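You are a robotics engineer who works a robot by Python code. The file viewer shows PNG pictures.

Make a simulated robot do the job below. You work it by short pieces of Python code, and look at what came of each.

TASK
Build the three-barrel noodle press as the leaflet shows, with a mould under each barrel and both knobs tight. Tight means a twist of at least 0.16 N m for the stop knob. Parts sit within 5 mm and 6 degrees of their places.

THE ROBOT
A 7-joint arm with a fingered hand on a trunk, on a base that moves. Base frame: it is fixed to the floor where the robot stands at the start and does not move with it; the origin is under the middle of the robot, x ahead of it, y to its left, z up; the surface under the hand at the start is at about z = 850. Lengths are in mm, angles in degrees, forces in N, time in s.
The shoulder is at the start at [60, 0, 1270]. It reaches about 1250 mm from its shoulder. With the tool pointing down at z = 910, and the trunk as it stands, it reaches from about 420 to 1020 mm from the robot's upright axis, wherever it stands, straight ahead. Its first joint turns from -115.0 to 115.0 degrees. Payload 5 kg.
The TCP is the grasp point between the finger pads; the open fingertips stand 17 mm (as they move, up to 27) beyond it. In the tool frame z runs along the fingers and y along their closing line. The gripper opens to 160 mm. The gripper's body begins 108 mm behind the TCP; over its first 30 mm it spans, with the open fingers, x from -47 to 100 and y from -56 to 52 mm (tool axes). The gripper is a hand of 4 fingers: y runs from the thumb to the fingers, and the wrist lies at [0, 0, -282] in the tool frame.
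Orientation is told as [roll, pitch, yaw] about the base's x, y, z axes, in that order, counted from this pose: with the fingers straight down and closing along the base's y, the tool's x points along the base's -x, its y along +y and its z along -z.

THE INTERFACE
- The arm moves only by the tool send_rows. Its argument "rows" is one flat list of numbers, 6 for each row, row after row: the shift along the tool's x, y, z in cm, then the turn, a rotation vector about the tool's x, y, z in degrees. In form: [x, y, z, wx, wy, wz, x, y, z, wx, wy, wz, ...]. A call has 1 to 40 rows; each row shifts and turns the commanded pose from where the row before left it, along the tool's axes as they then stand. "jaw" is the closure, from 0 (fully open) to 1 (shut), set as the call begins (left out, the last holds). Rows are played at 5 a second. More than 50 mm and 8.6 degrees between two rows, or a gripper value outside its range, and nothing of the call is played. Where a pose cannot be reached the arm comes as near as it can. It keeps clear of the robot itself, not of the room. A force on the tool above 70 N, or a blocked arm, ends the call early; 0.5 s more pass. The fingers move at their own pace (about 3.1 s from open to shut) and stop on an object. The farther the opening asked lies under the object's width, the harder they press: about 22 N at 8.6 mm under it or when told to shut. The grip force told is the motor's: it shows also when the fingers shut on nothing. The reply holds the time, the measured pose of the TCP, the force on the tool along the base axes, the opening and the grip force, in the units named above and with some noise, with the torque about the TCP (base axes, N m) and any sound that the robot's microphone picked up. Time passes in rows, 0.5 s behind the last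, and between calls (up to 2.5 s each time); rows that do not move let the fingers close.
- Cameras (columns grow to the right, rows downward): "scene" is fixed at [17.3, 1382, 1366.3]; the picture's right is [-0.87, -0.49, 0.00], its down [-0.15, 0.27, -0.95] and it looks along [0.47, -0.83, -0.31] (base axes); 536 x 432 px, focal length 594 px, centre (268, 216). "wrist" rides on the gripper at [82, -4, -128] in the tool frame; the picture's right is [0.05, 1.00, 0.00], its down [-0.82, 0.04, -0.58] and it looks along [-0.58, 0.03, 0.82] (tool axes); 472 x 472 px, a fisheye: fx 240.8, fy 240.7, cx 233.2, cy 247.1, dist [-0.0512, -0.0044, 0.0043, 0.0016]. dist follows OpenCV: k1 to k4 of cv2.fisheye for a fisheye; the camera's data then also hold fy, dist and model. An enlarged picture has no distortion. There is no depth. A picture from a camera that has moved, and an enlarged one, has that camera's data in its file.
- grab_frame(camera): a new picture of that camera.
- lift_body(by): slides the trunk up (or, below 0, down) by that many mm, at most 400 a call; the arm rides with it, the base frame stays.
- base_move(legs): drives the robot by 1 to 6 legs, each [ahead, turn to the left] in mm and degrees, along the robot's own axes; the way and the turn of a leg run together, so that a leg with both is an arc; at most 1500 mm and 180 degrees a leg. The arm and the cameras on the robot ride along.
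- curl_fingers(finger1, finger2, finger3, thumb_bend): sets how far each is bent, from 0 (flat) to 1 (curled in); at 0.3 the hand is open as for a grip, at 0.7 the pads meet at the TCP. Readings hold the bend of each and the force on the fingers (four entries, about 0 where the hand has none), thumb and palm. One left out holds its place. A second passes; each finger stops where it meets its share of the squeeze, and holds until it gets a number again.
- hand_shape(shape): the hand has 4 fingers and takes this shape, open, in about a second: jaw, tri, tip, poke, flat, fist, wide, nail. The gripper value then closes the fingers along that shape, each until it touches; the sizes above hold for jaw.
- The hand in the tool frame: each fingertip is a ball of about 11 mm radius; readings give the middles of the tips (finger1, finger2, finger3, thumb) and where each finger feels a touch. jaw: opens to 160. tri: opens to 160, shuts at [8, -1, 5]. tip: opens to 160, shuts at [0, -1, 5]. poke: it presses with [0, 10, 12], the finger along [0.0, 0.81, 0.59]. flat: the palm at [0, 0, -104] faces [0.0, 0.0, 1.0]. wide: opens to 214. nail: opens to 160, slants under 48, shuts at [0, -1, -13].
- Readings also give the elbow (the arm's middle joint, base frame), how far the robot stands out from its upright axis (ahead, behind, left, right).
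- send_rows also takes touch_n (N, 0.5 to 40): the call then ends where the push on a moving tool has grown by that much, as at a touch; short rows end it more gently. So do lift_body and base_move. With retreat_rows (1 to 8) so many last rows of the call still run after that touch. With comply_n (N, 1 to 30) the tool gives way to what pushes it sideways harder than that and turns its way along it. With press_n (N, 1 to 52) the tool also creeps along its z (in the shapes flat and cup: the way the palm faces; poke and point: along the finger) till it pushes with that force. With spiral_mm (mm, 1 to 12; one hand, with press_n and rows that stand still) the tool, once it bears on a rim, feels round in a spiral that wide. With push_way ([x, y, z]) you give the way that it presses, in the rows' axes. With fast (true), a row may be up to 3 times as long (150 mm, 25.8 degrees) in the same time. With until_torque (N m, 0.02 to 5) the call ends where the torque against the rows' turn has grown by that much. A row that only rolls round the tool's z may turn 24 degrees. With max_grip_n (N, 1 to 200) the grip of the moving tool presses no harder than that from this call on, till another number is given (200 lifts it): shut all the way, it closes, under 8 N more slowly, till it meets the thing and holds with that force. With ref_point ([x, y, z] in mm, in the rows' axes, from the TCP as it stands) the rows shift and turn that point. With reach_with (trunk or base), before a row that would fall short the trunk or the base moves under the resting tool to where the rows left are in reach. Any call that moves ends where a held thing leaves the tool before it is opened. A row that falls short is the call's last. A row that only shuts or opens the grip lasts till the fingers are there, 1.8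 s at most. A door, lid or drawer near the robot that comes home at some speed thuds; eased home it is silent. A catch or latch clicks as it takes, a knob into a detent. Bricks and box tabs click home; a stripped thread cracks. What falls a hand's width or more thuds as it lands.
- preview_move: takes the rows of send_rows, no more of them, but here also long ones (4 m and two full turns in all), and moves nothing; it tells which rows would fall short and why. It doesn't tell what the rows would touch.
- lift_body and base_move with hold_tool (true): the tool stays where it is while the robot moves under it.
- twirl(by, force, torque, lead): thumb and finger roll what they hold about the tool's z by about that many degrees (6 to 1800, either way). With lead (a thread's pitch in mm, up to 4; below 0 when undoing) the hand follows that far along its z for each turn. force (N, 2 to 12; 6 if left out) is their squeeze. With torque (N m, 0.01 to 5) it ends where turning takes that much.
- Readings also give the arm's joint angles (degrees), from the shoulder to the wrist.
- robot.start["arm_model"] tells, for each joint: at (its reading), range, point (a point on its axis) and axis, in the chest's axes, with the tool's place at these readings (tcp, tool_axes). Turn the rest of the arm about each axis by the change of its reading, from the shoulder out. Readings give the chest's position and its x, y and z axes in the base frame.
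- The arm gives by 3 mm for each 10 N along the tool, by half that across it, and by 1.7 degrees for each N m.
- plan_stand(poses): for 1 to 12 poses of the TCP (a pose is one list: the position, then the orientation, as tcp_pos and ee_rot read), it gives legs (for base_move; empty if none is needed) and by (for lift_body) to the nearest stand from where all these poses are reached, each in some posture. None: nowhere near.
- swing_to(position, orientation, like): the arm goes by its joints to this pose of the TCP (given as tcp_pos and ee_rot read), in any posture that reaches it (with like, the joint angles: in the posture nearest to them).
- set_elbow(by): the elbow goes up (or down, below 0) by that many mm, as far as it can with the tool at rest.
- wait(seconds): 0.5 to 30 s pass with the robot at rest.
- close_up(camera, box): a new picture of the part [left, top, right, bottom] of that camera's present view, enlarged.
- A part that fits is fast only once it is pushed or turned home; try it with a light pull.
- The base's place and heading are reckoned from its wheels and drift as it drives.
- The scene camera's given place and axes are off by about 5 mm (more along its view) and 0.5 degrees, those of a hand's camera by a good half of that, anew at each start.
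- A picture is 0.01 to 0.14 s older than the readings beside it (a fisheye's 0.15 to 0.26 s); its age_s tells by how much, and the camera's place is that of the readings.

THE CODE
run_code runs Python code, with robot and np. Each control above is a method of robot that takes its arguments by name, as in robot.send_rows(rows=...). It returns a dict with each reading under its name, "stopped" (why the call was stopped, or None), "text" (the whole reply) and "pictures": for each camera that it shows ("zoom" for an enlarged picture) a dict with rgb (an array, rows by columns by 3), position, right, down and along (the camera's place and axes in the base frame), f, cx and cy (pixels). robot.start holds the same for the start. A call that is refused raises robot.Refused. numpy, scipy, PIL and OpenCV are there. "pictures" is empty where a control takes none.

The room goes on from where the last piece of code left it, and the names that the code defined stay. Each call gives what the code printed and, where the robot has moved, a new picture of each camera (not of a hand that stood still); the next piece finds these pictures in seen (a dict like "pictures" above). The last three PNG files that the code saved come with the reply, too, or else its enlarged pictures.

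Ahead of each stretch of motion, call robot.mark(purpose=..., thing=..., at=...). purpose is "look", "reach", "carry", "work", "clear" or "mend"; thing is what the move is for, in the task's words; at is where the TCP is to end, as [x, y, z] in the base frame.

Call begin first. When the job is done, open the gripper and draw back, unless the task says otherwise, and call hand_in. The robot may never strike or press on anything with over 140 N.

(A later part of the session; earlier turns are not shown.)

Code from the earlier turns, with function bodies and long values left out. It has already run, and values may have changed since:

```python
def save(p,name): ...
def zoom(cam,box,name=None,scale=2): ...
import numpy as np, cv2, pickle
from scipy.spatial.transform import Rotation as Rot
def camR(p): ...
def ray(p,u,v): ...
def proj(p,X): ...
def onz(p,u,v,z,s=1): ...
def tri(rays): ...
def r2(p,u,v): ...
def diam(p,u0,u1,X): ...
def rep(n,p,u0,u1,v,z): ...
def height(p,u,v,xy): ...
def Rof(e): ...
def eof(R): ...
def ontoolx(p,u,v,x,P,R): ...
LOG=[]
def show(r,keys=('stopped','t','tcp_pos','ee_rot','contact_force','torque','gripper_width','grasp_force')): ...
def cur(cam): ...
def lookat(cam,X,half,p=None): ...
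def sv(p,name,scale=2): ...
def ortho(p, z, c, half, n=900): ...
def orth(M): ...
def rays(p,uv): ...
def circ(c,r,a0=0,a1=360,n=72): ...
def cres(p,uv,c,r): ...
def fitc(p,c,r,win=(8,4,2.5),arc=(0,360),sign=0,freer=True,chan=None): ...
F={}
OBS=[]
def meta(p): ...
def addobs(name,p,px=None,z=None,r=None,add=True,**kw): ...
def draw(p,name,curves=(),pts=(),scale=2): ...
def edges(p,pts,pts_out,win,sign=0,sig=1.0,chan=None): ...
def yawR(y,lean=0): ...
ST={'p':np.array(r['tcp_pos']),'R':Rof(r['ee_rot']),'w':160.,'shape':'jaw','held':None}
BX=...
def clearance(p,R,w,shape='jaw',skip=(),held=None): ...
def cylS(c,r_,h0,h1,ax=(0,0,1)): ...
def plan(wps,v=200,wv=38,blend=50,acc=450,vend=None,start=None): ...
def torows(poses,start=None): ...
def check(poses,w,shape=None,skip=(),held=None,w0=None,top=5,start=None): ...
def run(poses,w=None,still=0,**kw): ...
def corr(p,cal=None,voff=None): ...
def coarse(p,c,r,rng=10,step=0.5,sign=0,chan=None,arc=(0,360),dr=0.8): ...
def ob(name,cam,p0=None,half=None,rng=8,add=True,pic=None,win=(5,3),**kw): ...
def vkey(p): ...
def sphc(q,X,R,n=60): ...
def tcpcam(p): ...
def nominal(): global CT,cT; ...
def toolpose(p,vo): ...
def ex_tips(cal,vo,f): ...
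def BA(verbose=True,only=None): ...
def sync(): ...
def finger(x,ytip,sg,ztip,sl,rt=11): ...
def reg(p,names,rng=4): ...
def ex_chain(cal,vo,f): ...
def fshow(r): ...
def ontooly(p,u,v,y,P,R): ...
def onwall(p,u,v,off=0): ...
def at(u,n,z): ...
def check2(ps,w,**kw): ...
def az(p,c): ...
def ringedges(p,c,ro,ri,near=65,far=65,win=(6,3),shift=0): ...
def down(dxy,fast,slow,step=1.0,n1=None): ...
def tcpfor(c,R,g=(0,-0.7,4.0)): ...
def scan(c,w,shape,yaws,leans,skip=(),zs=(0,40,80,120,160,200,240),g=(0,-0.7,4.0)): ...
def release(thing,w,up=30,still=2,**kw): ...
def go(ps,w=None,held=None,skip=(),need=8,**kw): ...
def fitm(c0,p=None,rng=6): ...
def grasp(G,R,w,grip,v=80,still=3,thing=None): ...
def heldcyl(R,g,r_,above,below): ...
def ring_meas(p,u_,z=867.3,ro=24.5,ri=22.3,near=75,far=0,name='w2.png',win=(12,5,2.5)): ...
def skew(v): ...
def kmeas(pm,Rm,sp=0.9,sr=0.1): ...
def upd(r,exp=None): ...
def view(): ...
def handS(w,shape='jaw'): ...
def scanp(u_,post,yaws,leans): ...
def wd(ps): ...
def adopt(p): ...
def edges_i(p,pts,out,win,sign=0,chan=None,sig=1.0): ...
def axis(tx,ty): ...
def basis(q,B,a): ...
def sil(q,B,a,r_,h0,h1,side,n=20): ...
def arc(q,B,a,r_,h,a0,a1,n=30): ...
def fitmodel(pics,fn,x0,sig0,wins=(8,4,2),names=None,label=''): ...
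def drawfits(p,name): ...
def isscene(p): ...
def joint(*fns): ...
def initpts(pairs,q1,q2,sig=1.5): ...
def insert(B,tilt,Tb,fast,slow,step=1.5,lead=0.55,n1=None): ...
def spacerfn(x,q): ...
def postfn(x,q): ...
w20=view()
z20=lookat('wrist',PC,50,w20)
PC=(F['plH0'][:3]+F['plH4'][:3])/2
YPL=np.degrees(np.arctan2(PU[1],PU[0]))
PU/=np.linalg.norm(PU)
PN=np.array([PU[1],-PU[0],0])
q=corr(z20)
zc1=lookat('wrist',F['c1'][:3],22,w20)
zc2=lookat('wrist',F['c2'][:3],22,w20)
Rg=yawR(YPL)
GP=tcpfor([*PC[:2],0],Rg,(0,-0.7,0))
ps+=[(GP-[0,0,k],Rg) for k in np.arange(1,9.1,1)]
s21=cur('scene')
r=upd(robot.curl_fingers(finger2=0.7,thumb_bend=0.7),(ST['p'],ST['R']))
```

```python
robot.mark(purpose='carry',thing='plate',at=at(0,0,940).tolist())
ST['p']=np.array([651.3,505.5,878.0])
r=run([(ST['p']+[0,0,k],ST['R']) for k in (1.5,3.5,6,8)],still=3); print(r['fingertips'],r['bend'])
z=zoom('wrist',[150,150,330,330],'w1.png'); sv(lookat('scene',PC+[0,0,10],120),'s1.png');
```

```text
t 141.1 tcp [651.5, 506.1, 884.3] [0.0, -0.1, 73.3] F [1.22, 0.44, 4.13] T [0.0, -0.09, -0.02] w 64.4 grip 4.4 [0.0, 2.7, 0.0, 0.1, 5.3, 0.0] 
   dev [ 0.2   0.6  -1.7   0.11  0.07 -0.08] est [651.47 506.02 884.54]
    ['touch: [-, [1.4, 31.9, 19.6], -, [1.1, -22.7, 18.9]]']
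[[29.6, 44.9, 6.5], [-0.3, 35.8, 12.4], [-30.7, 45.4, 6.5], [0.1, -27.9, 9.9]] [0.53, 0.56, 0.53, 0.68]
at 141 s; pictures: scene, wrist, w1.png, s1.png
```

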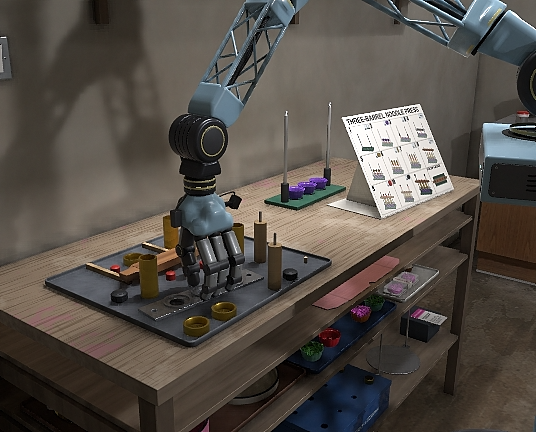

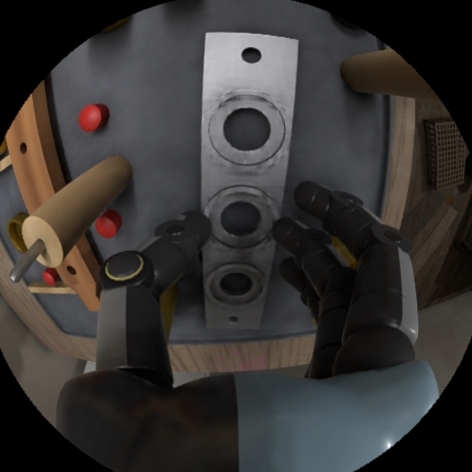

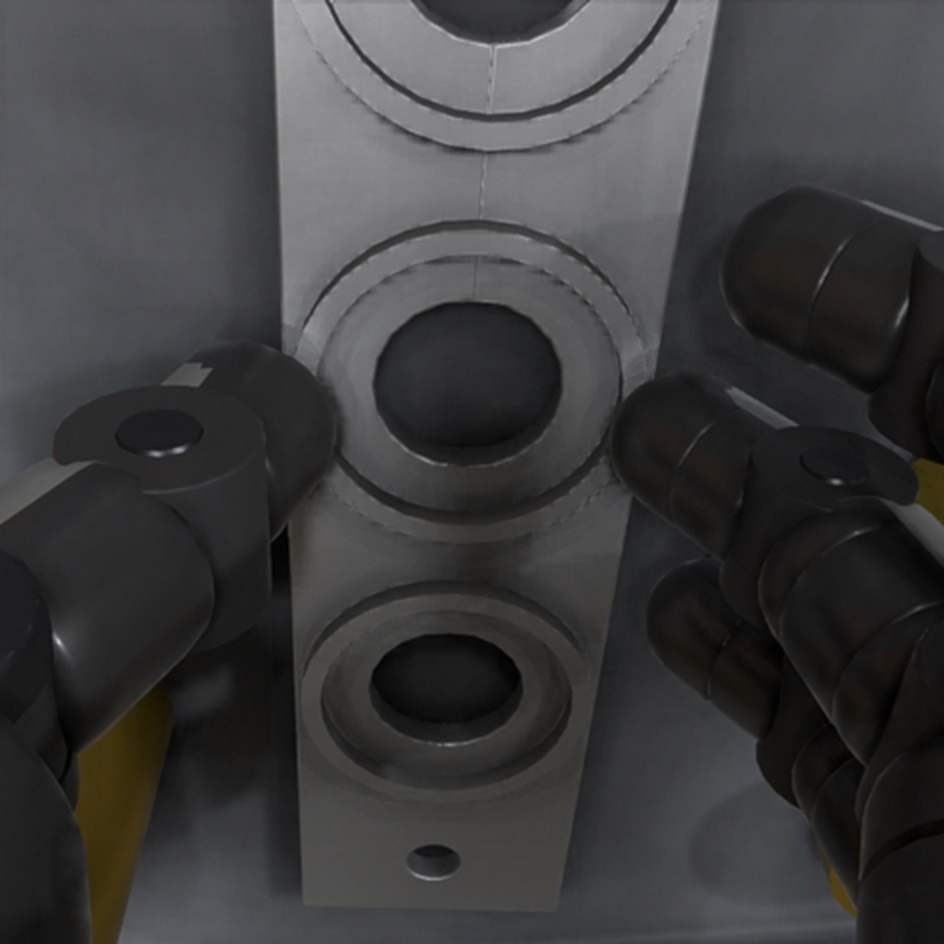

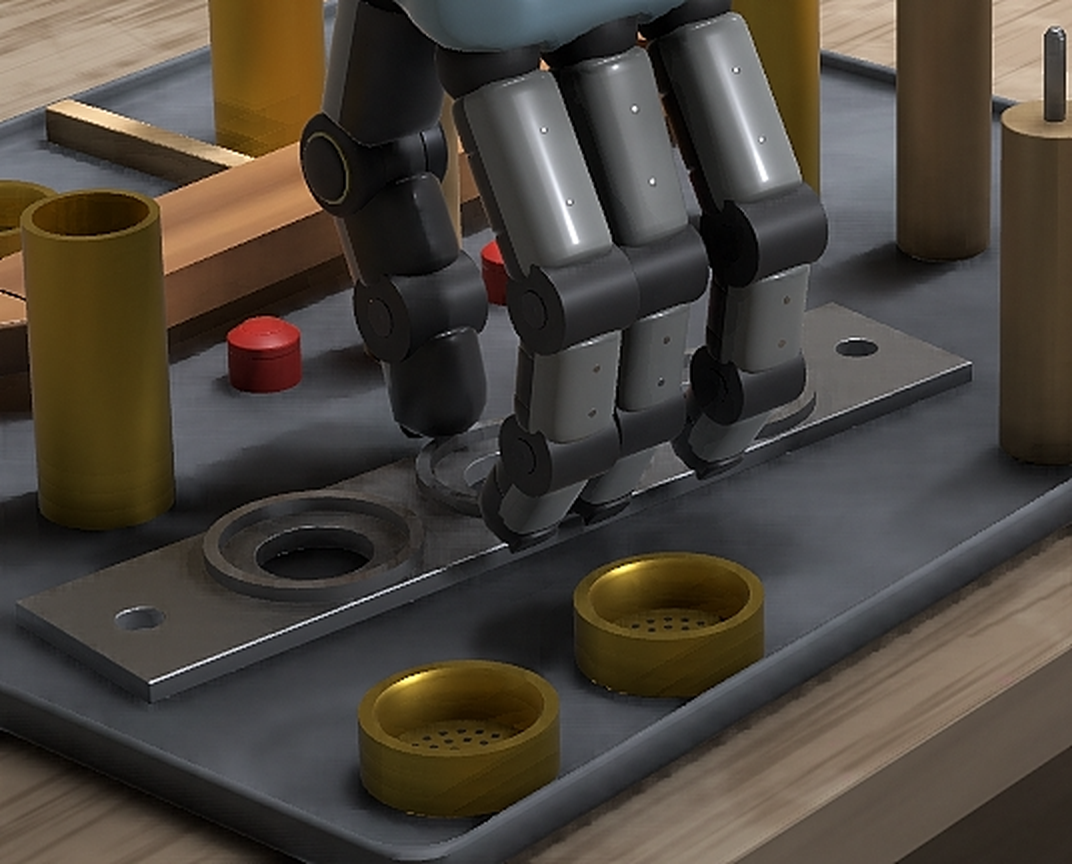

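```python
w22=view()
def plate_meas(p,z=860.15,c0=None,u0=None,rng=4):
    c0=PC if c0 is None else c0; u0=PU if u0 is None else u0; o=[]
    for s_ in(-118,118):
        X=np.array(c0)+u0*s_; X[2]=z; zz=lookat('wrist',X,16,p); c=coarse(zz,X,6,rng,sign=1); c,rr,uv,sd=fitc(zz,c,6,win=(6,3),sign=1); o.append(c); print('hole',c,2*rr,len(uv))
    d=o[1]-o[0]; print('len',np.linalg.norm(d)); return (o[0]+o[1])/2,d/np.linalg.norm(d)
OBS[:]=[o for o in OBS]
reg(w22,['barH4'])
ob('pC','wrist',w22,rng=3,win=(8,4))
BA(only=[]); adopt(w22); print(ST['p'])
PC2,PU2=plate_meas(w22); print(PC2,PC,np.degrees(np.arctan2(PU2[1],PU2[0])),YPL)
```

```text
barH4    [802.87 503.55 882.28] d=11.54 n=72 sd=0.18 off [1.46 0.12]
pC       [727.07 445.25 948.23] d=28.22 n=59 sd=0.40 off [1.41 0.1 ]
wrist [-1.5  -2.01 -3.48 -0.04 -0.11  0.13] +- [0.26 0.34 0.39 0.04 0.05 0.05]
scene [ 0.38 -3.13  3.55 -0.09  0.23 -0.33] +- [1.51 0.86 1.67 0.03 0.07 0.04]
odo [ 2.14 -3.08 -0.08]
worst [(1.47, 'plH0', '(628.4, 428.0, 1046.2)'), (0.76, 'pC', '(628.4, 428.0, 1046.2)'), (0.71, 'plH4', '(551.6, 63.4, 1282.7)'), (0.62, 'plH4', '(628.4, 428.0, 1046.2)'), (0.58, 'plH4', '(494.0, 584.3, 991.1)')]
[650.19 506.75 883.91]
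hole [612.84 393.11 860.15] 12.359101207855122 72
hole [679.35 618.99 860.15] 11.573820027667587 68
len 235.46689861184709
[646.1  506.05 860.15] [649.55 505.58 860.15] 73.59260097861142 73.37018789947358
at 141 s; pictures: 314_zoom.png, 315_zoom.png, 316_zoom.png
```

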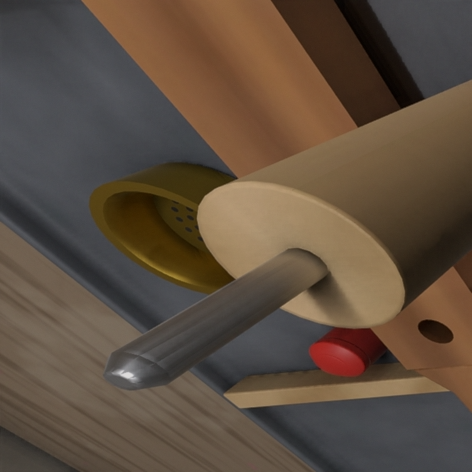

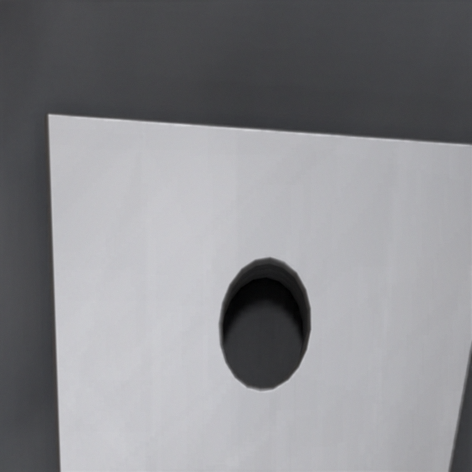

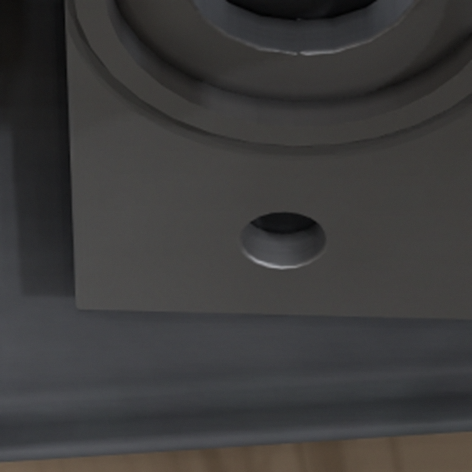

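```python
PC,PU=PC2,PU2; YPL=np.degrees(np.arctan2(PU[1],PU[0])); PN=np.array([PU[1],-PU[0],0])
BX['plate']=((PC-PU*133)[:2],(PC+PU*133)[:2],29,854,864.1)
ROLL=Rot.from_euler('x',-0.8,degrees=True).as_matrix()
Rg=yawR(YPL)@ROLL; GP=tcpfor([*PC[:2],0],Rg,(0,-0.7,6)); GP[2]=877
robot.mark(purpose='mend',thing='plate',at=[GP[0],GP[1],872.5])
p0=ST['p'].copy(); p1=np.array([GP[0],GP[1],882.])
ps=[(p0,ST['R']),((p0+p1)/2,Rg),(p1,Rg),(GP+[0,0,2],Rg),(GP,Rg)]+[(GP-[0,0,k],Rg) for k in np.arange(1,7.1,1)]
check(ps,66,skip=('floor','plate'))
r=run(ps,w=66,touch_n=3,max_grip_n=200); print(r['fingertips'])
z=zoom('wrist',[150,150,330,330],'w1.png')
```

```text
12 rows; clearance [('d1', (-4.2, 11)), ('rimF', (6.8, 11)), ('pC', (11.7, 0)), ('pCp', (23.4, 0)), ('c1', (35.0, 0))]
t 144.1 tcp [645.4, 504.9, 874.6] [0.8, 0.1, 73.7] F [-0.6, -0.1, 0.3] T [-0.01, -0.06, 0.0] w 76.1 grip 0.1 [0.0, 0.1, 0.1, 0.0, 0.8, 0.1] STOP: stopped in row 8: the force on the tool changed by as much as was asked; the commanded pos
   dev [-0.1  -1.33  4.6  -0.1   0.03  0.11] est [646.44 505.95 874.19]
    ['touch: [-, -, -, [0.0, -51.8, 18.0]]']
[[30.1, 54.2, 6.3], [-0.2, 42.6, 7.6], [-30.1, 62.5, 6.3], [0.3, -46.5, 4.0]]
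at 145 s; pictures: scene, wrist, w1.png
```

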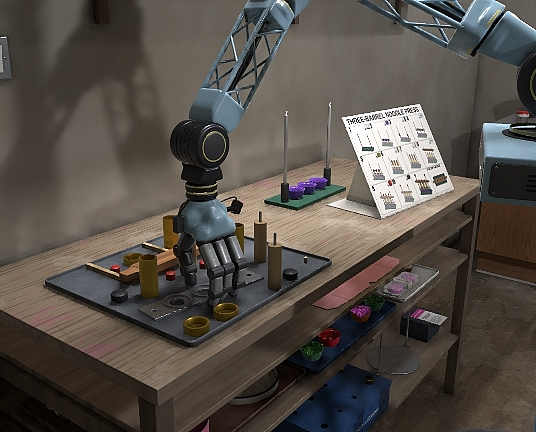

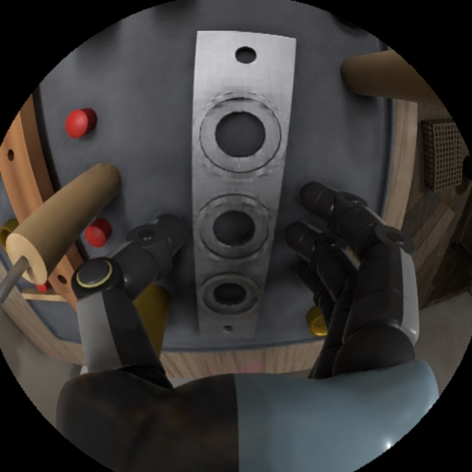

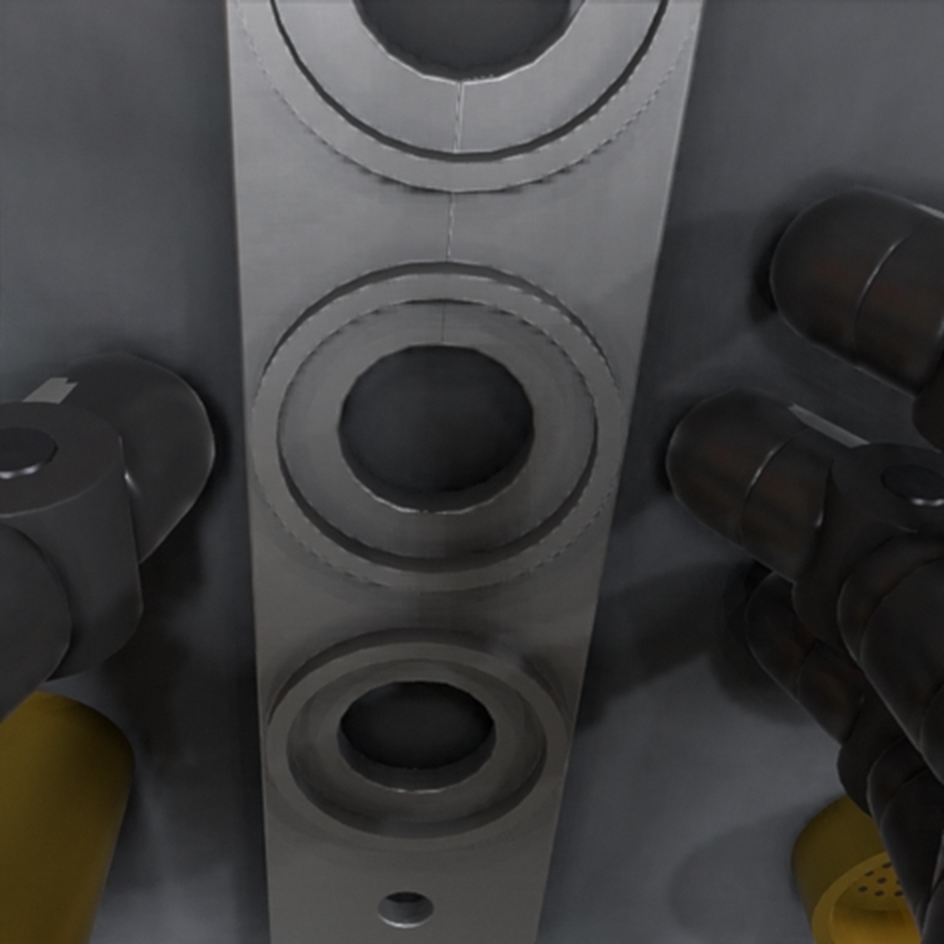

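```python
print(r['shape'],r['bend'],LOG[-2]['shape'])
s23=cur('scene')
zz=lookat('scene',[575,570,865],70,s23); draw(zz,'s1.png',[circ(F['d1'],22.9),circ(F['d2'],22.9)])
```

```text
jaw [0.48, 0.54, 0.44, 0.53] fingers
at 145 s; pictures: s1.png
```

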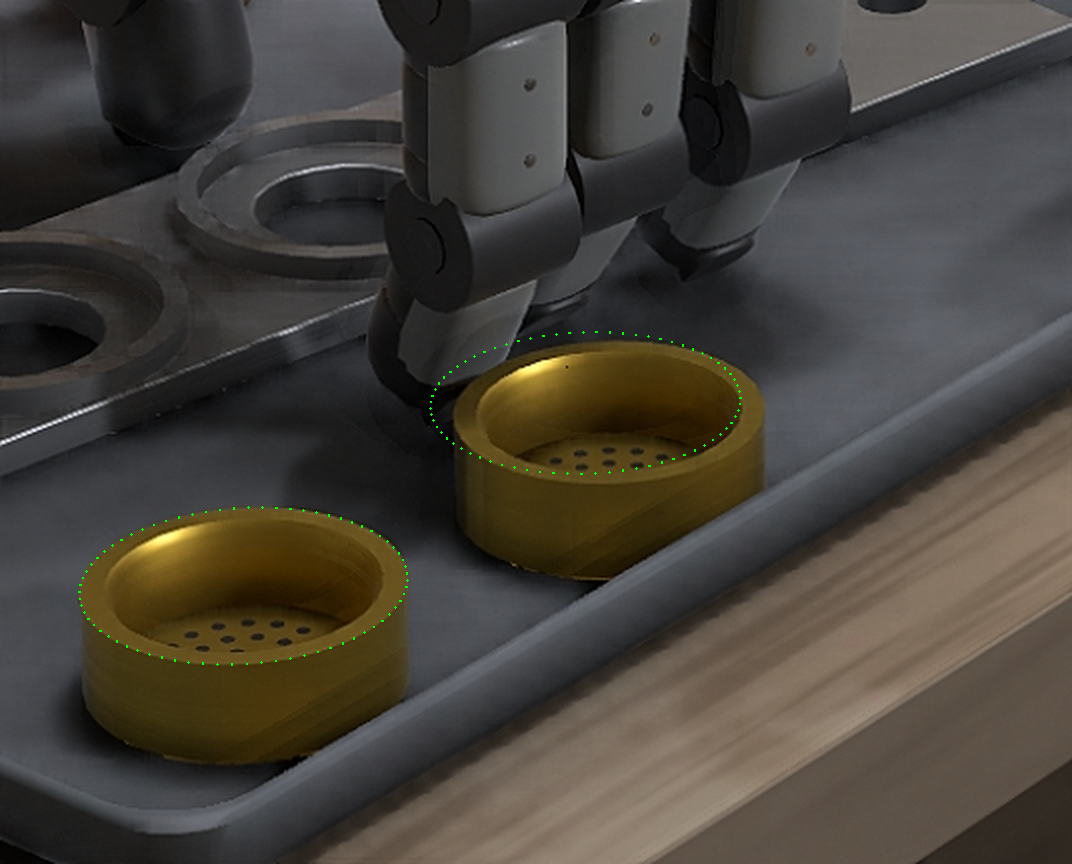

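```python
r=run([],w=63,still=4,press_n=4); print(r['fingertips'])
r=run([],w=0,still=5,press_n=4,max_grip_n=200); print(r['fingertips'],r['bend'])
z=zoom('wrist',[150,150,330,330],'w1.png'); sv(lookat('scene',PC+[0,0,15],60),'s1.png');
```

```text
t 146.4 tcp [643.0, 506.1, 873.8] [0.6, 0.0, 73.8] F [-0.44, -0.22, 3.05] T [-0.05, -0.22, -0.02] w 62.9 grip 0.1 [0.0, 0.0, 0.1, 0.0, 5.8, 0.0] 
   dev [-3.44  0.15 -0.39  0.04 -0.22  0.1 ] est [646.28 505.95 874.07]
    ['touch: [-, -, -, [1.0, -49.9, 18.4]]']
[[29.5, 40.8, 5.8], [0.1, 41.4, 6.0], [-30.8, 42.0, 5.9], [-0.2, -43.7, 3.6]]
t 147.8 tcp [644.7, 505.4, 874.8] [0.7, 0.0, 73.8] F [0.54, -0.25, 3.88] T [0.03, -0.02, 0.03] w 49.9 grip 4.8 [0.9, 1.7, 1.0, 0.0, 5.3, 0.0] 
   dev [-1.58 -0.55  0.73  0.06 -0.09  0.09] est [646.22 505.93 874.11]
    ['touch: [[29.9, 26.4, 13.2], [-0.5, 26.6, 8.2], [-29.5, 27.2, 12.9], [-1.0, -33.4, 12.1]]']
[[30.1, 32.7, 5.8], [0.2, 33.7, 6.4], [-29.5, 32.8, 6.0], [-0.2, -38.7, 4.3]] [0.59, 0.58, 0.59, 0.57]
at 148 s; pictures: scene, wrist, w1.png, s1.png
```

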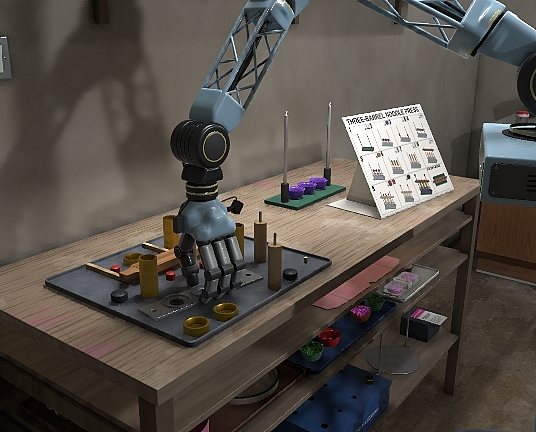

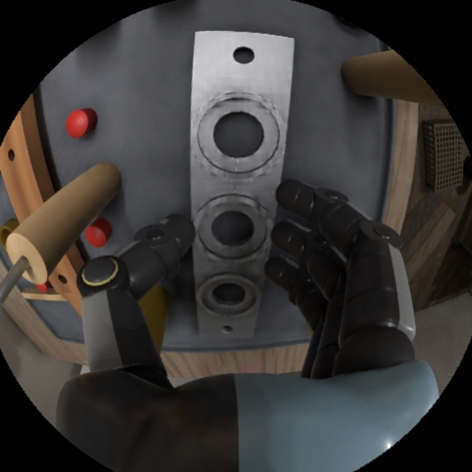

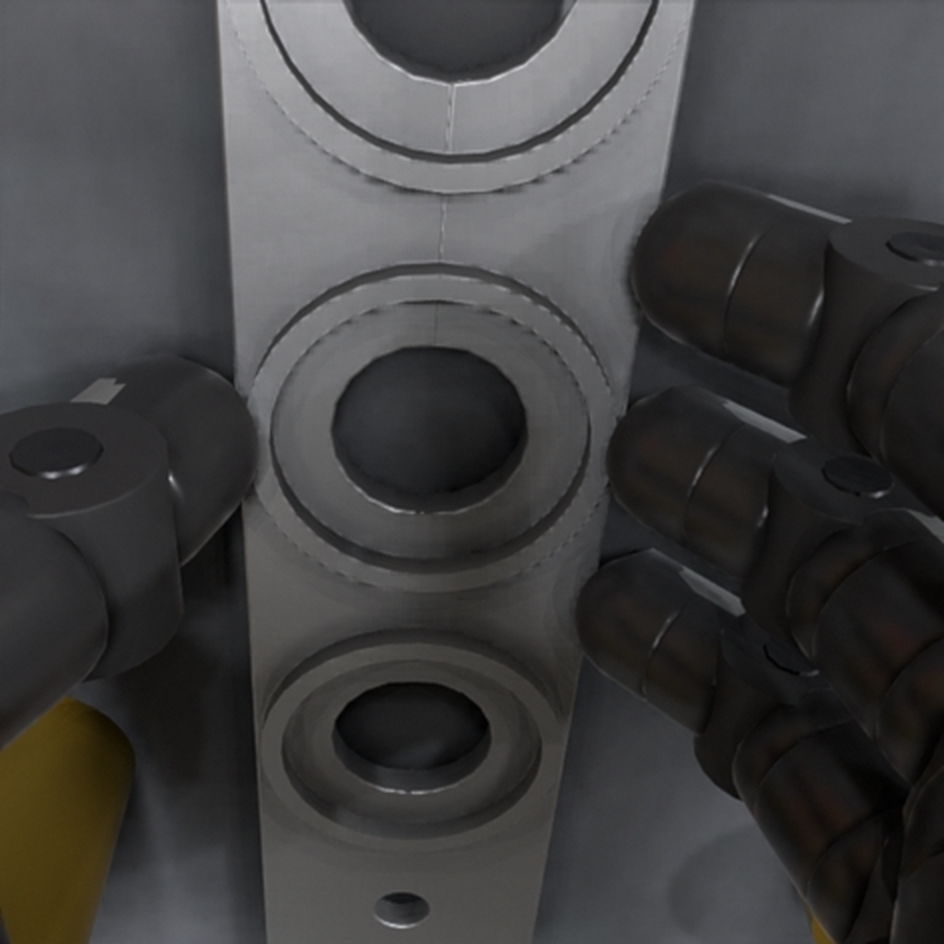

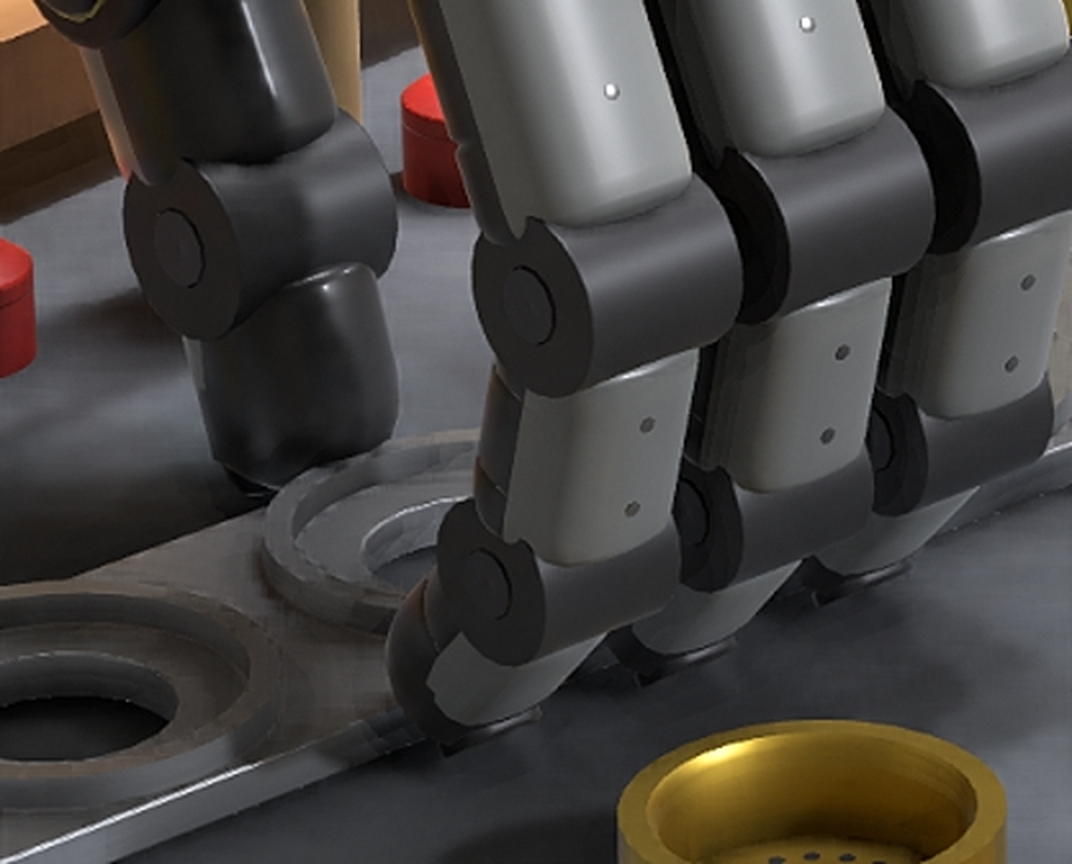

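```python
r=run([],still=5,press_n=4); print(r['fingertips'],r['bend'])
```

```text
t 149.0 tcp [644.7, 505.5, 874.9] [0.7, 0.0, 73.7] F [1.07, -0.63, 4.23] T [0.0, -0.06, 0.02] w 49.3 grip 4.8 [1.1, 1.6, 1.2, 0.0, 5.5, 0.0] 
   dev [-1.52 -0.43  0.79  0.05 -0.08 -0.02] est [646.17 505.92 874.15]
    ['touch: [[29.7, 27.2, 13.0], [-1.0, 25.9, 9.6], [-30.2, 26.9, 13.0], [-0.7, -34.3, 11.0]]']
[[30.1, 32.7, 5.8], [0.2, 33.7, 6.4], [-29.5, 32.8, 6.0], [-0.2, -38.7, 4.3]] [0.59, 0.58, 0.59, 0.57]
at 149 s; pictures: scene, wrist
```

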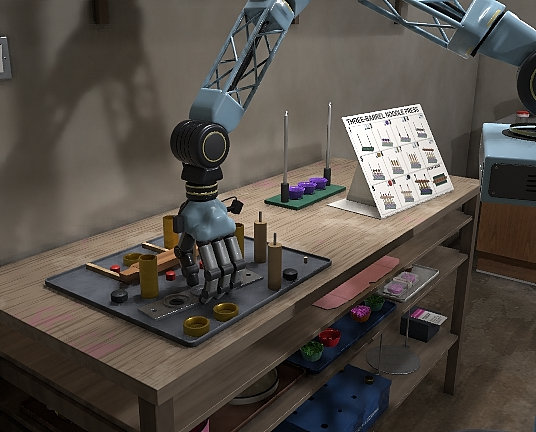

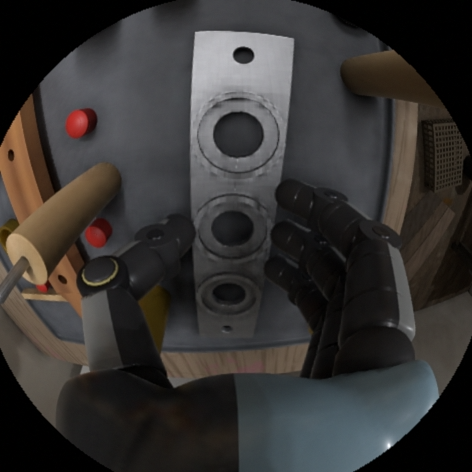

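```python
ST['p']=np.array([645.6,505.7,874.2])
Rg=ST['R']@Rot.from_euler('x',0.95,degrees=True).as_matrix()
piv=ST['p']+ST['R']@[0,-44,18]; pg=piv-Rg@[0,-44,18]-Rg@[0,1.2,0]
r=run([((ST['p']+pg)/2,ST['R']),(pg,Rg)],w=61,still=5,press_n=11); print(r['fingertips'])
r=run([],w=0,still=5); print(r['fingertips'],r['bend'])
z=zoom('wrist',[150,150,330,330],'w1.png'); sv(lookat('scene',PC+[0,0,15],60),'s1.png');
```

```text
t 151.7 tcp [644.8, 505.2, 873.3] [0.2, -0.1, 73.7] F [0.15, 0.46, 5.85] T [0.02, 0.15, -0.05] w 61.0 grip 0.0 [2.6, 0.2, 2.4, 0.0, 0.8, 0.0] 
   dev [-1.66 -0.25 -0.18  0.27  0.33 -0.02] est [646.39 505.44 873.43]
    ['touch: [[32.2, 40.7, 17.5], -, [-28.8, 40.8, 18.1], [2.4, -48.3, 17.9]]']
[[29.7, 41.2, 6.3], [0.3, 41.1, 5.2], [-29.9, 40.8, 6.5], [0.0, -41.6, 4.3]]
t 153.2 tcp [644.5, 505.3, 873.3] [0.2, 0.0, 73.7] F [-0.34, 0.22, 6.36] T [-0.03, -0.01, -0.02] w 51.1 grip 5.4 [1.8, 2.5, 1.3, 0.0, 6.3, 0.0] 
   dev [-1.89 -0.14 -0.13  0.15  0.33 -0.02] est [646.3  505.43 873.4 ]
    ['touch: [[29.7, 30.2, 15.2], [-0.8, 27.9, 10.9], [-30.2, 27.7, 12.3], [-0.9, -34.2, 12.0]]']
[[29.7, 34.8, 5.6], [0.1, 34.3, 5.2], [-29.6, 35.0, 6.5], [-0.5, -38.4, 3.5]] [0.58, 0.58, 0.58, 0.57]
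at 153 s; pictures: scene, wrist, w1.png, s1.png
```

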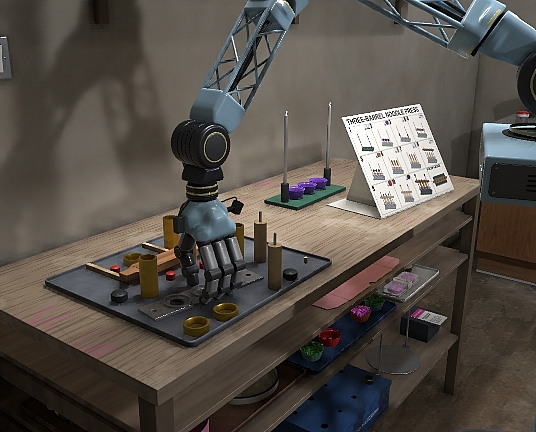

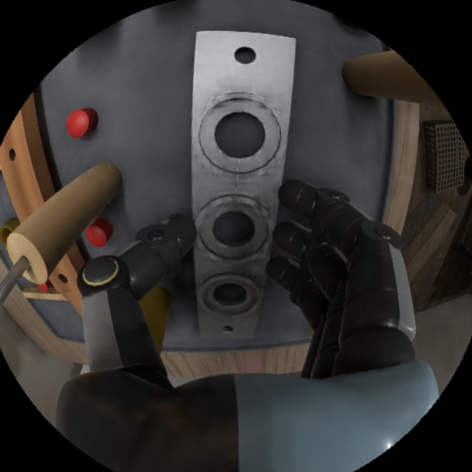

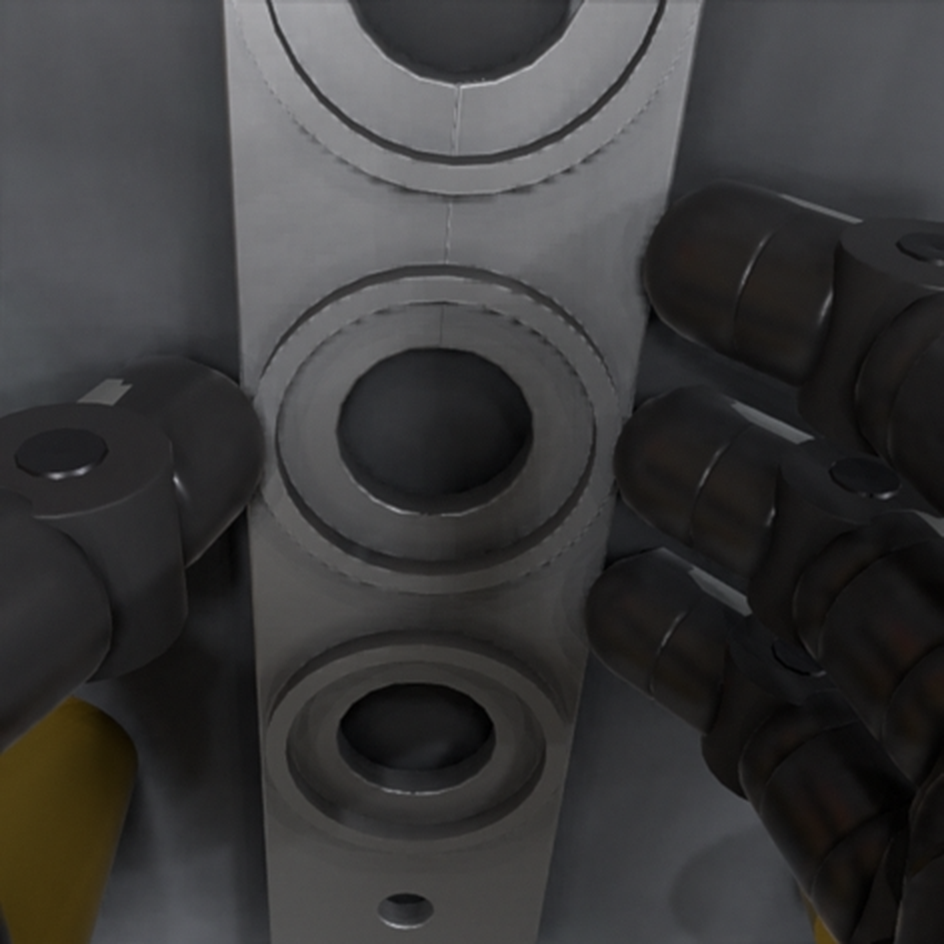

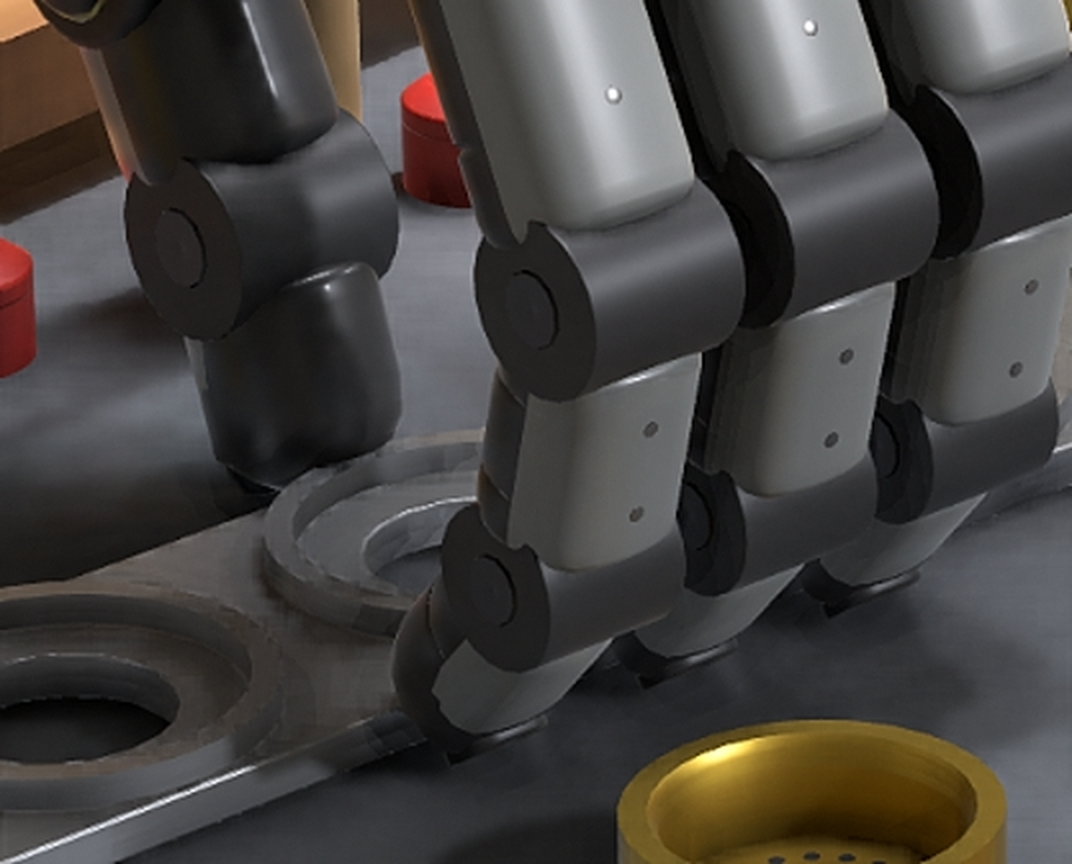

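```python
import inspect
print(ST)
print(LOG[-1]['text'] if isinstance(LOG[-1],dict) else LOG[-1])
a=robot.grab_frame(camera='wrist'); b=robot.grab_frame(camera='scene')
print(a['text'])
sv(a['pictures']['wrist'],'w.png'); sv(b['pictures']['scene'],'s.png')
```

```text
{'p': array([646.3 , 505.43, 873.4 ]), 'R': array([[-0.28, -0.96,  0.  ],
       [-0.96,  0.28, -0.  ],
       [ 0.  , -0.  , -1.  ]]), 'w': 51.1, 'shape': 'jaw', 'held': None, 'pm': array([644.5, 505.3, 873.3]), 'Rm': array([[-0.28, -0.96, -0.  ],
       [-0.96,  0.28,  0.  ],
       [ 0.  ,  0.  , -1.  ]])}
t: 153.2
tcp_pos: [644.5, 505.3, 873.3]
ee_rot: [0.2, 0.0, 73.7]
contact_force: [0.0, -0.2, 5.3]
mean force: [-0.34, 0.22, 6.36]
torque: [-0.03, -0.01, -0.02]
gripper_width: 51.1
grasp_force: 5.4
shape: jaw
bend: [0.58, 0.58, 0.58, 0.57]
finger forces: [1.8, 2.5, 1.3, 0.0, 6.3, 0.0]
fingertips: [[29.7, 34.8, 5.6], [0.1, 34.3, 5.2], [-29.6, 35.0, 6.5], [-0.5, -38.4, 3.5]]
touch: [[29.7, 30.2, 15.2], [-0.8, 27.9, 10.9], [-30.2, 27.7, 12.3], [-0.9, -34.2, 12.0]]
joint angles: [1.9, 58.1, 35.1, 102.1, -52.3, 37.8, -88.6]
elbow: [534.4, 218.6, 1503.4]
joints allow a turn about the tool's z of: [350.0, -90.0]
trunk travel left (down, up): [-624.0, 366.0]
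robot x, y, heading: [47.9, 116.5, 10.7]
stands out: [748.0, 310.0, 350.0, 350.0]
chest position: [45.4, 114.6, 1268.2]
chest axes: [[0.9822, 0.1877, 0.0001], [-0.1877, 0.9822, 0.0], [-0.0001, 0.0, 1.0]]
taken
at 153 s; pictures: w.png, s.png
```

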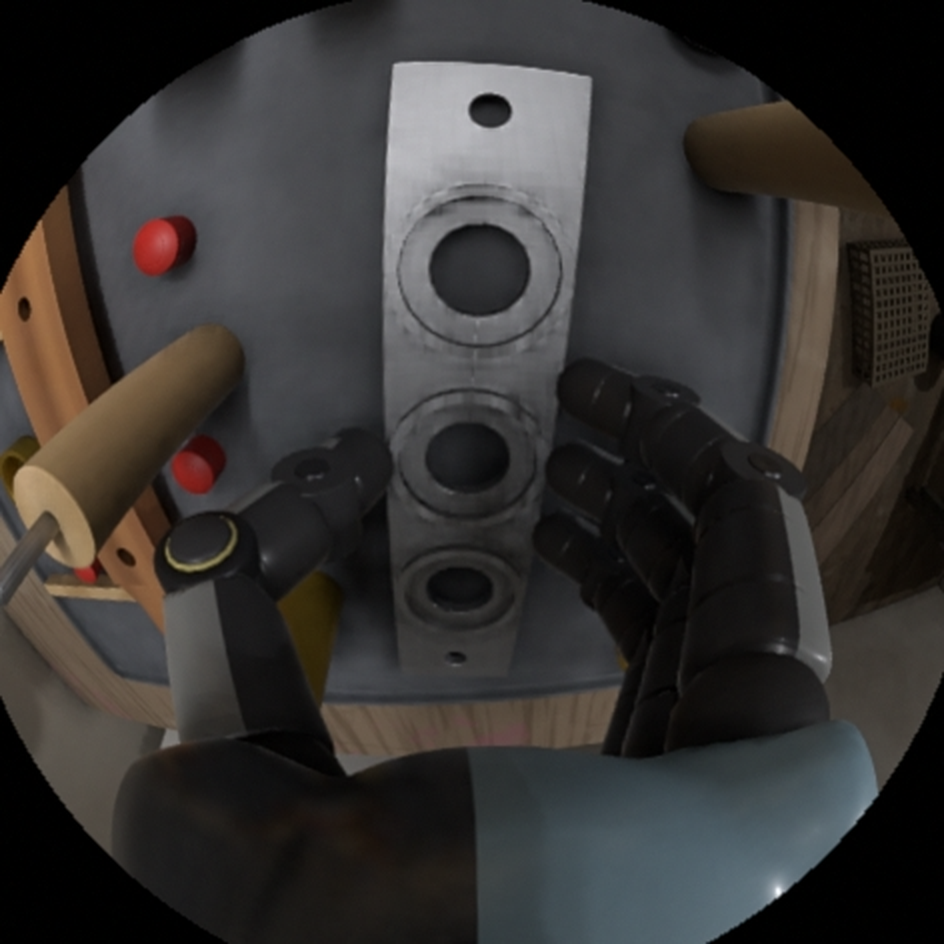

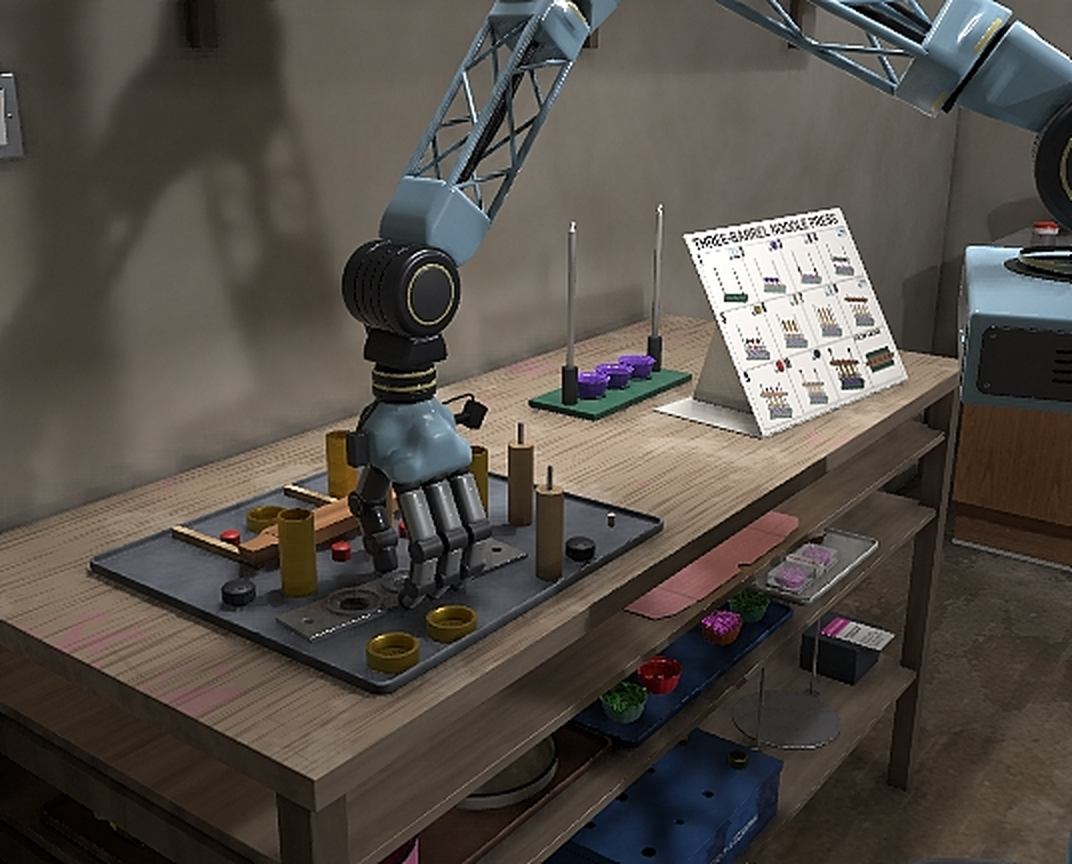

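```python
robot.mark(purpose='carry',thing='plate',at=(ST['p']+[0,0,8]).tolist())
p0=ST['p'].copy();R0=ST['R']
ps=[(p0+[0,0,z],R0) for z in (1,2,3,4.5,6,7)]
r=run(ps,still=5)
print(r['text'])
p=view(); sv(p,'w.png')
z=lookat('scene',[646,506,865],110); sv(z,'s.png')
```

```text
t 155.9 tcp [645.0, 506.0, 879.4] [0.0, 0.0, 73.8] F [-0.45, -0.18, 2.17] T [-0.01, -0.03, 0.04] w 38.3 grip 7.1 [0.0, 2.3, 0.0, 0.0, 1.9, 0.1] 
   dev [-1.3   0.57 -1.    0.    0.   73.8 ] est [645.92 505.56 879.96]
    ['touch: [-, [-1.9, 26.5, 14.4], -, [0.1, -28.6, 15.0]]']
t: 155.9
tcp_pos: [645.0, 506.0, 879.4]
ee_rot: [0.0, 0.0, 73.8]
contact_force: [-0.7, -0.9, 4.6]
mean force: [-0.45, -0.18, 2.17]
torque: [-0.01, -0.03, 0.04]
gripper_width: 38.3
grasp_force: 7.1
shape: jaw
bend: [0.61, 0.6, 0.62, 0.61]
finger forces: [0.0, 2.3, 0.0, 0.0, 1.9, 0.1]
fingertips: [[30.1, 27.4, 6.5], [-0.5, 30.1, 5.0], [-29.8, 26.8, 6.1], [-0.5, -29.0, 3.2]]
touch: [-, [-1.9, 26.5, 14.4], -, [0.1, -28.6, 15.0]]
joint angles: [2.0, 57.4, 35.3, 102.4, -52.2, 38.0, -88.7]
elbow: [535.0, 221.3, 1506.6]
joints allow a turn about the tool's z of: [350.0, -90.0]
trunk travel left (down, up): [-624.0, 366.0]
robot x, y, heading: [47.9, 116.5, 10.7]
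stands out: [744.0, 310.0, 350.0, 350.0]
chest position: [45.4, 114.6, 1268.2]
chest axes: [[0.9822, 0.1878, 0.0001], [-0.1878, 0.9822, -0.0001], [-0.0001, 0.0001, 1.0]]
at 156 s; pictures: scene, wrist, w.png, s.png
```

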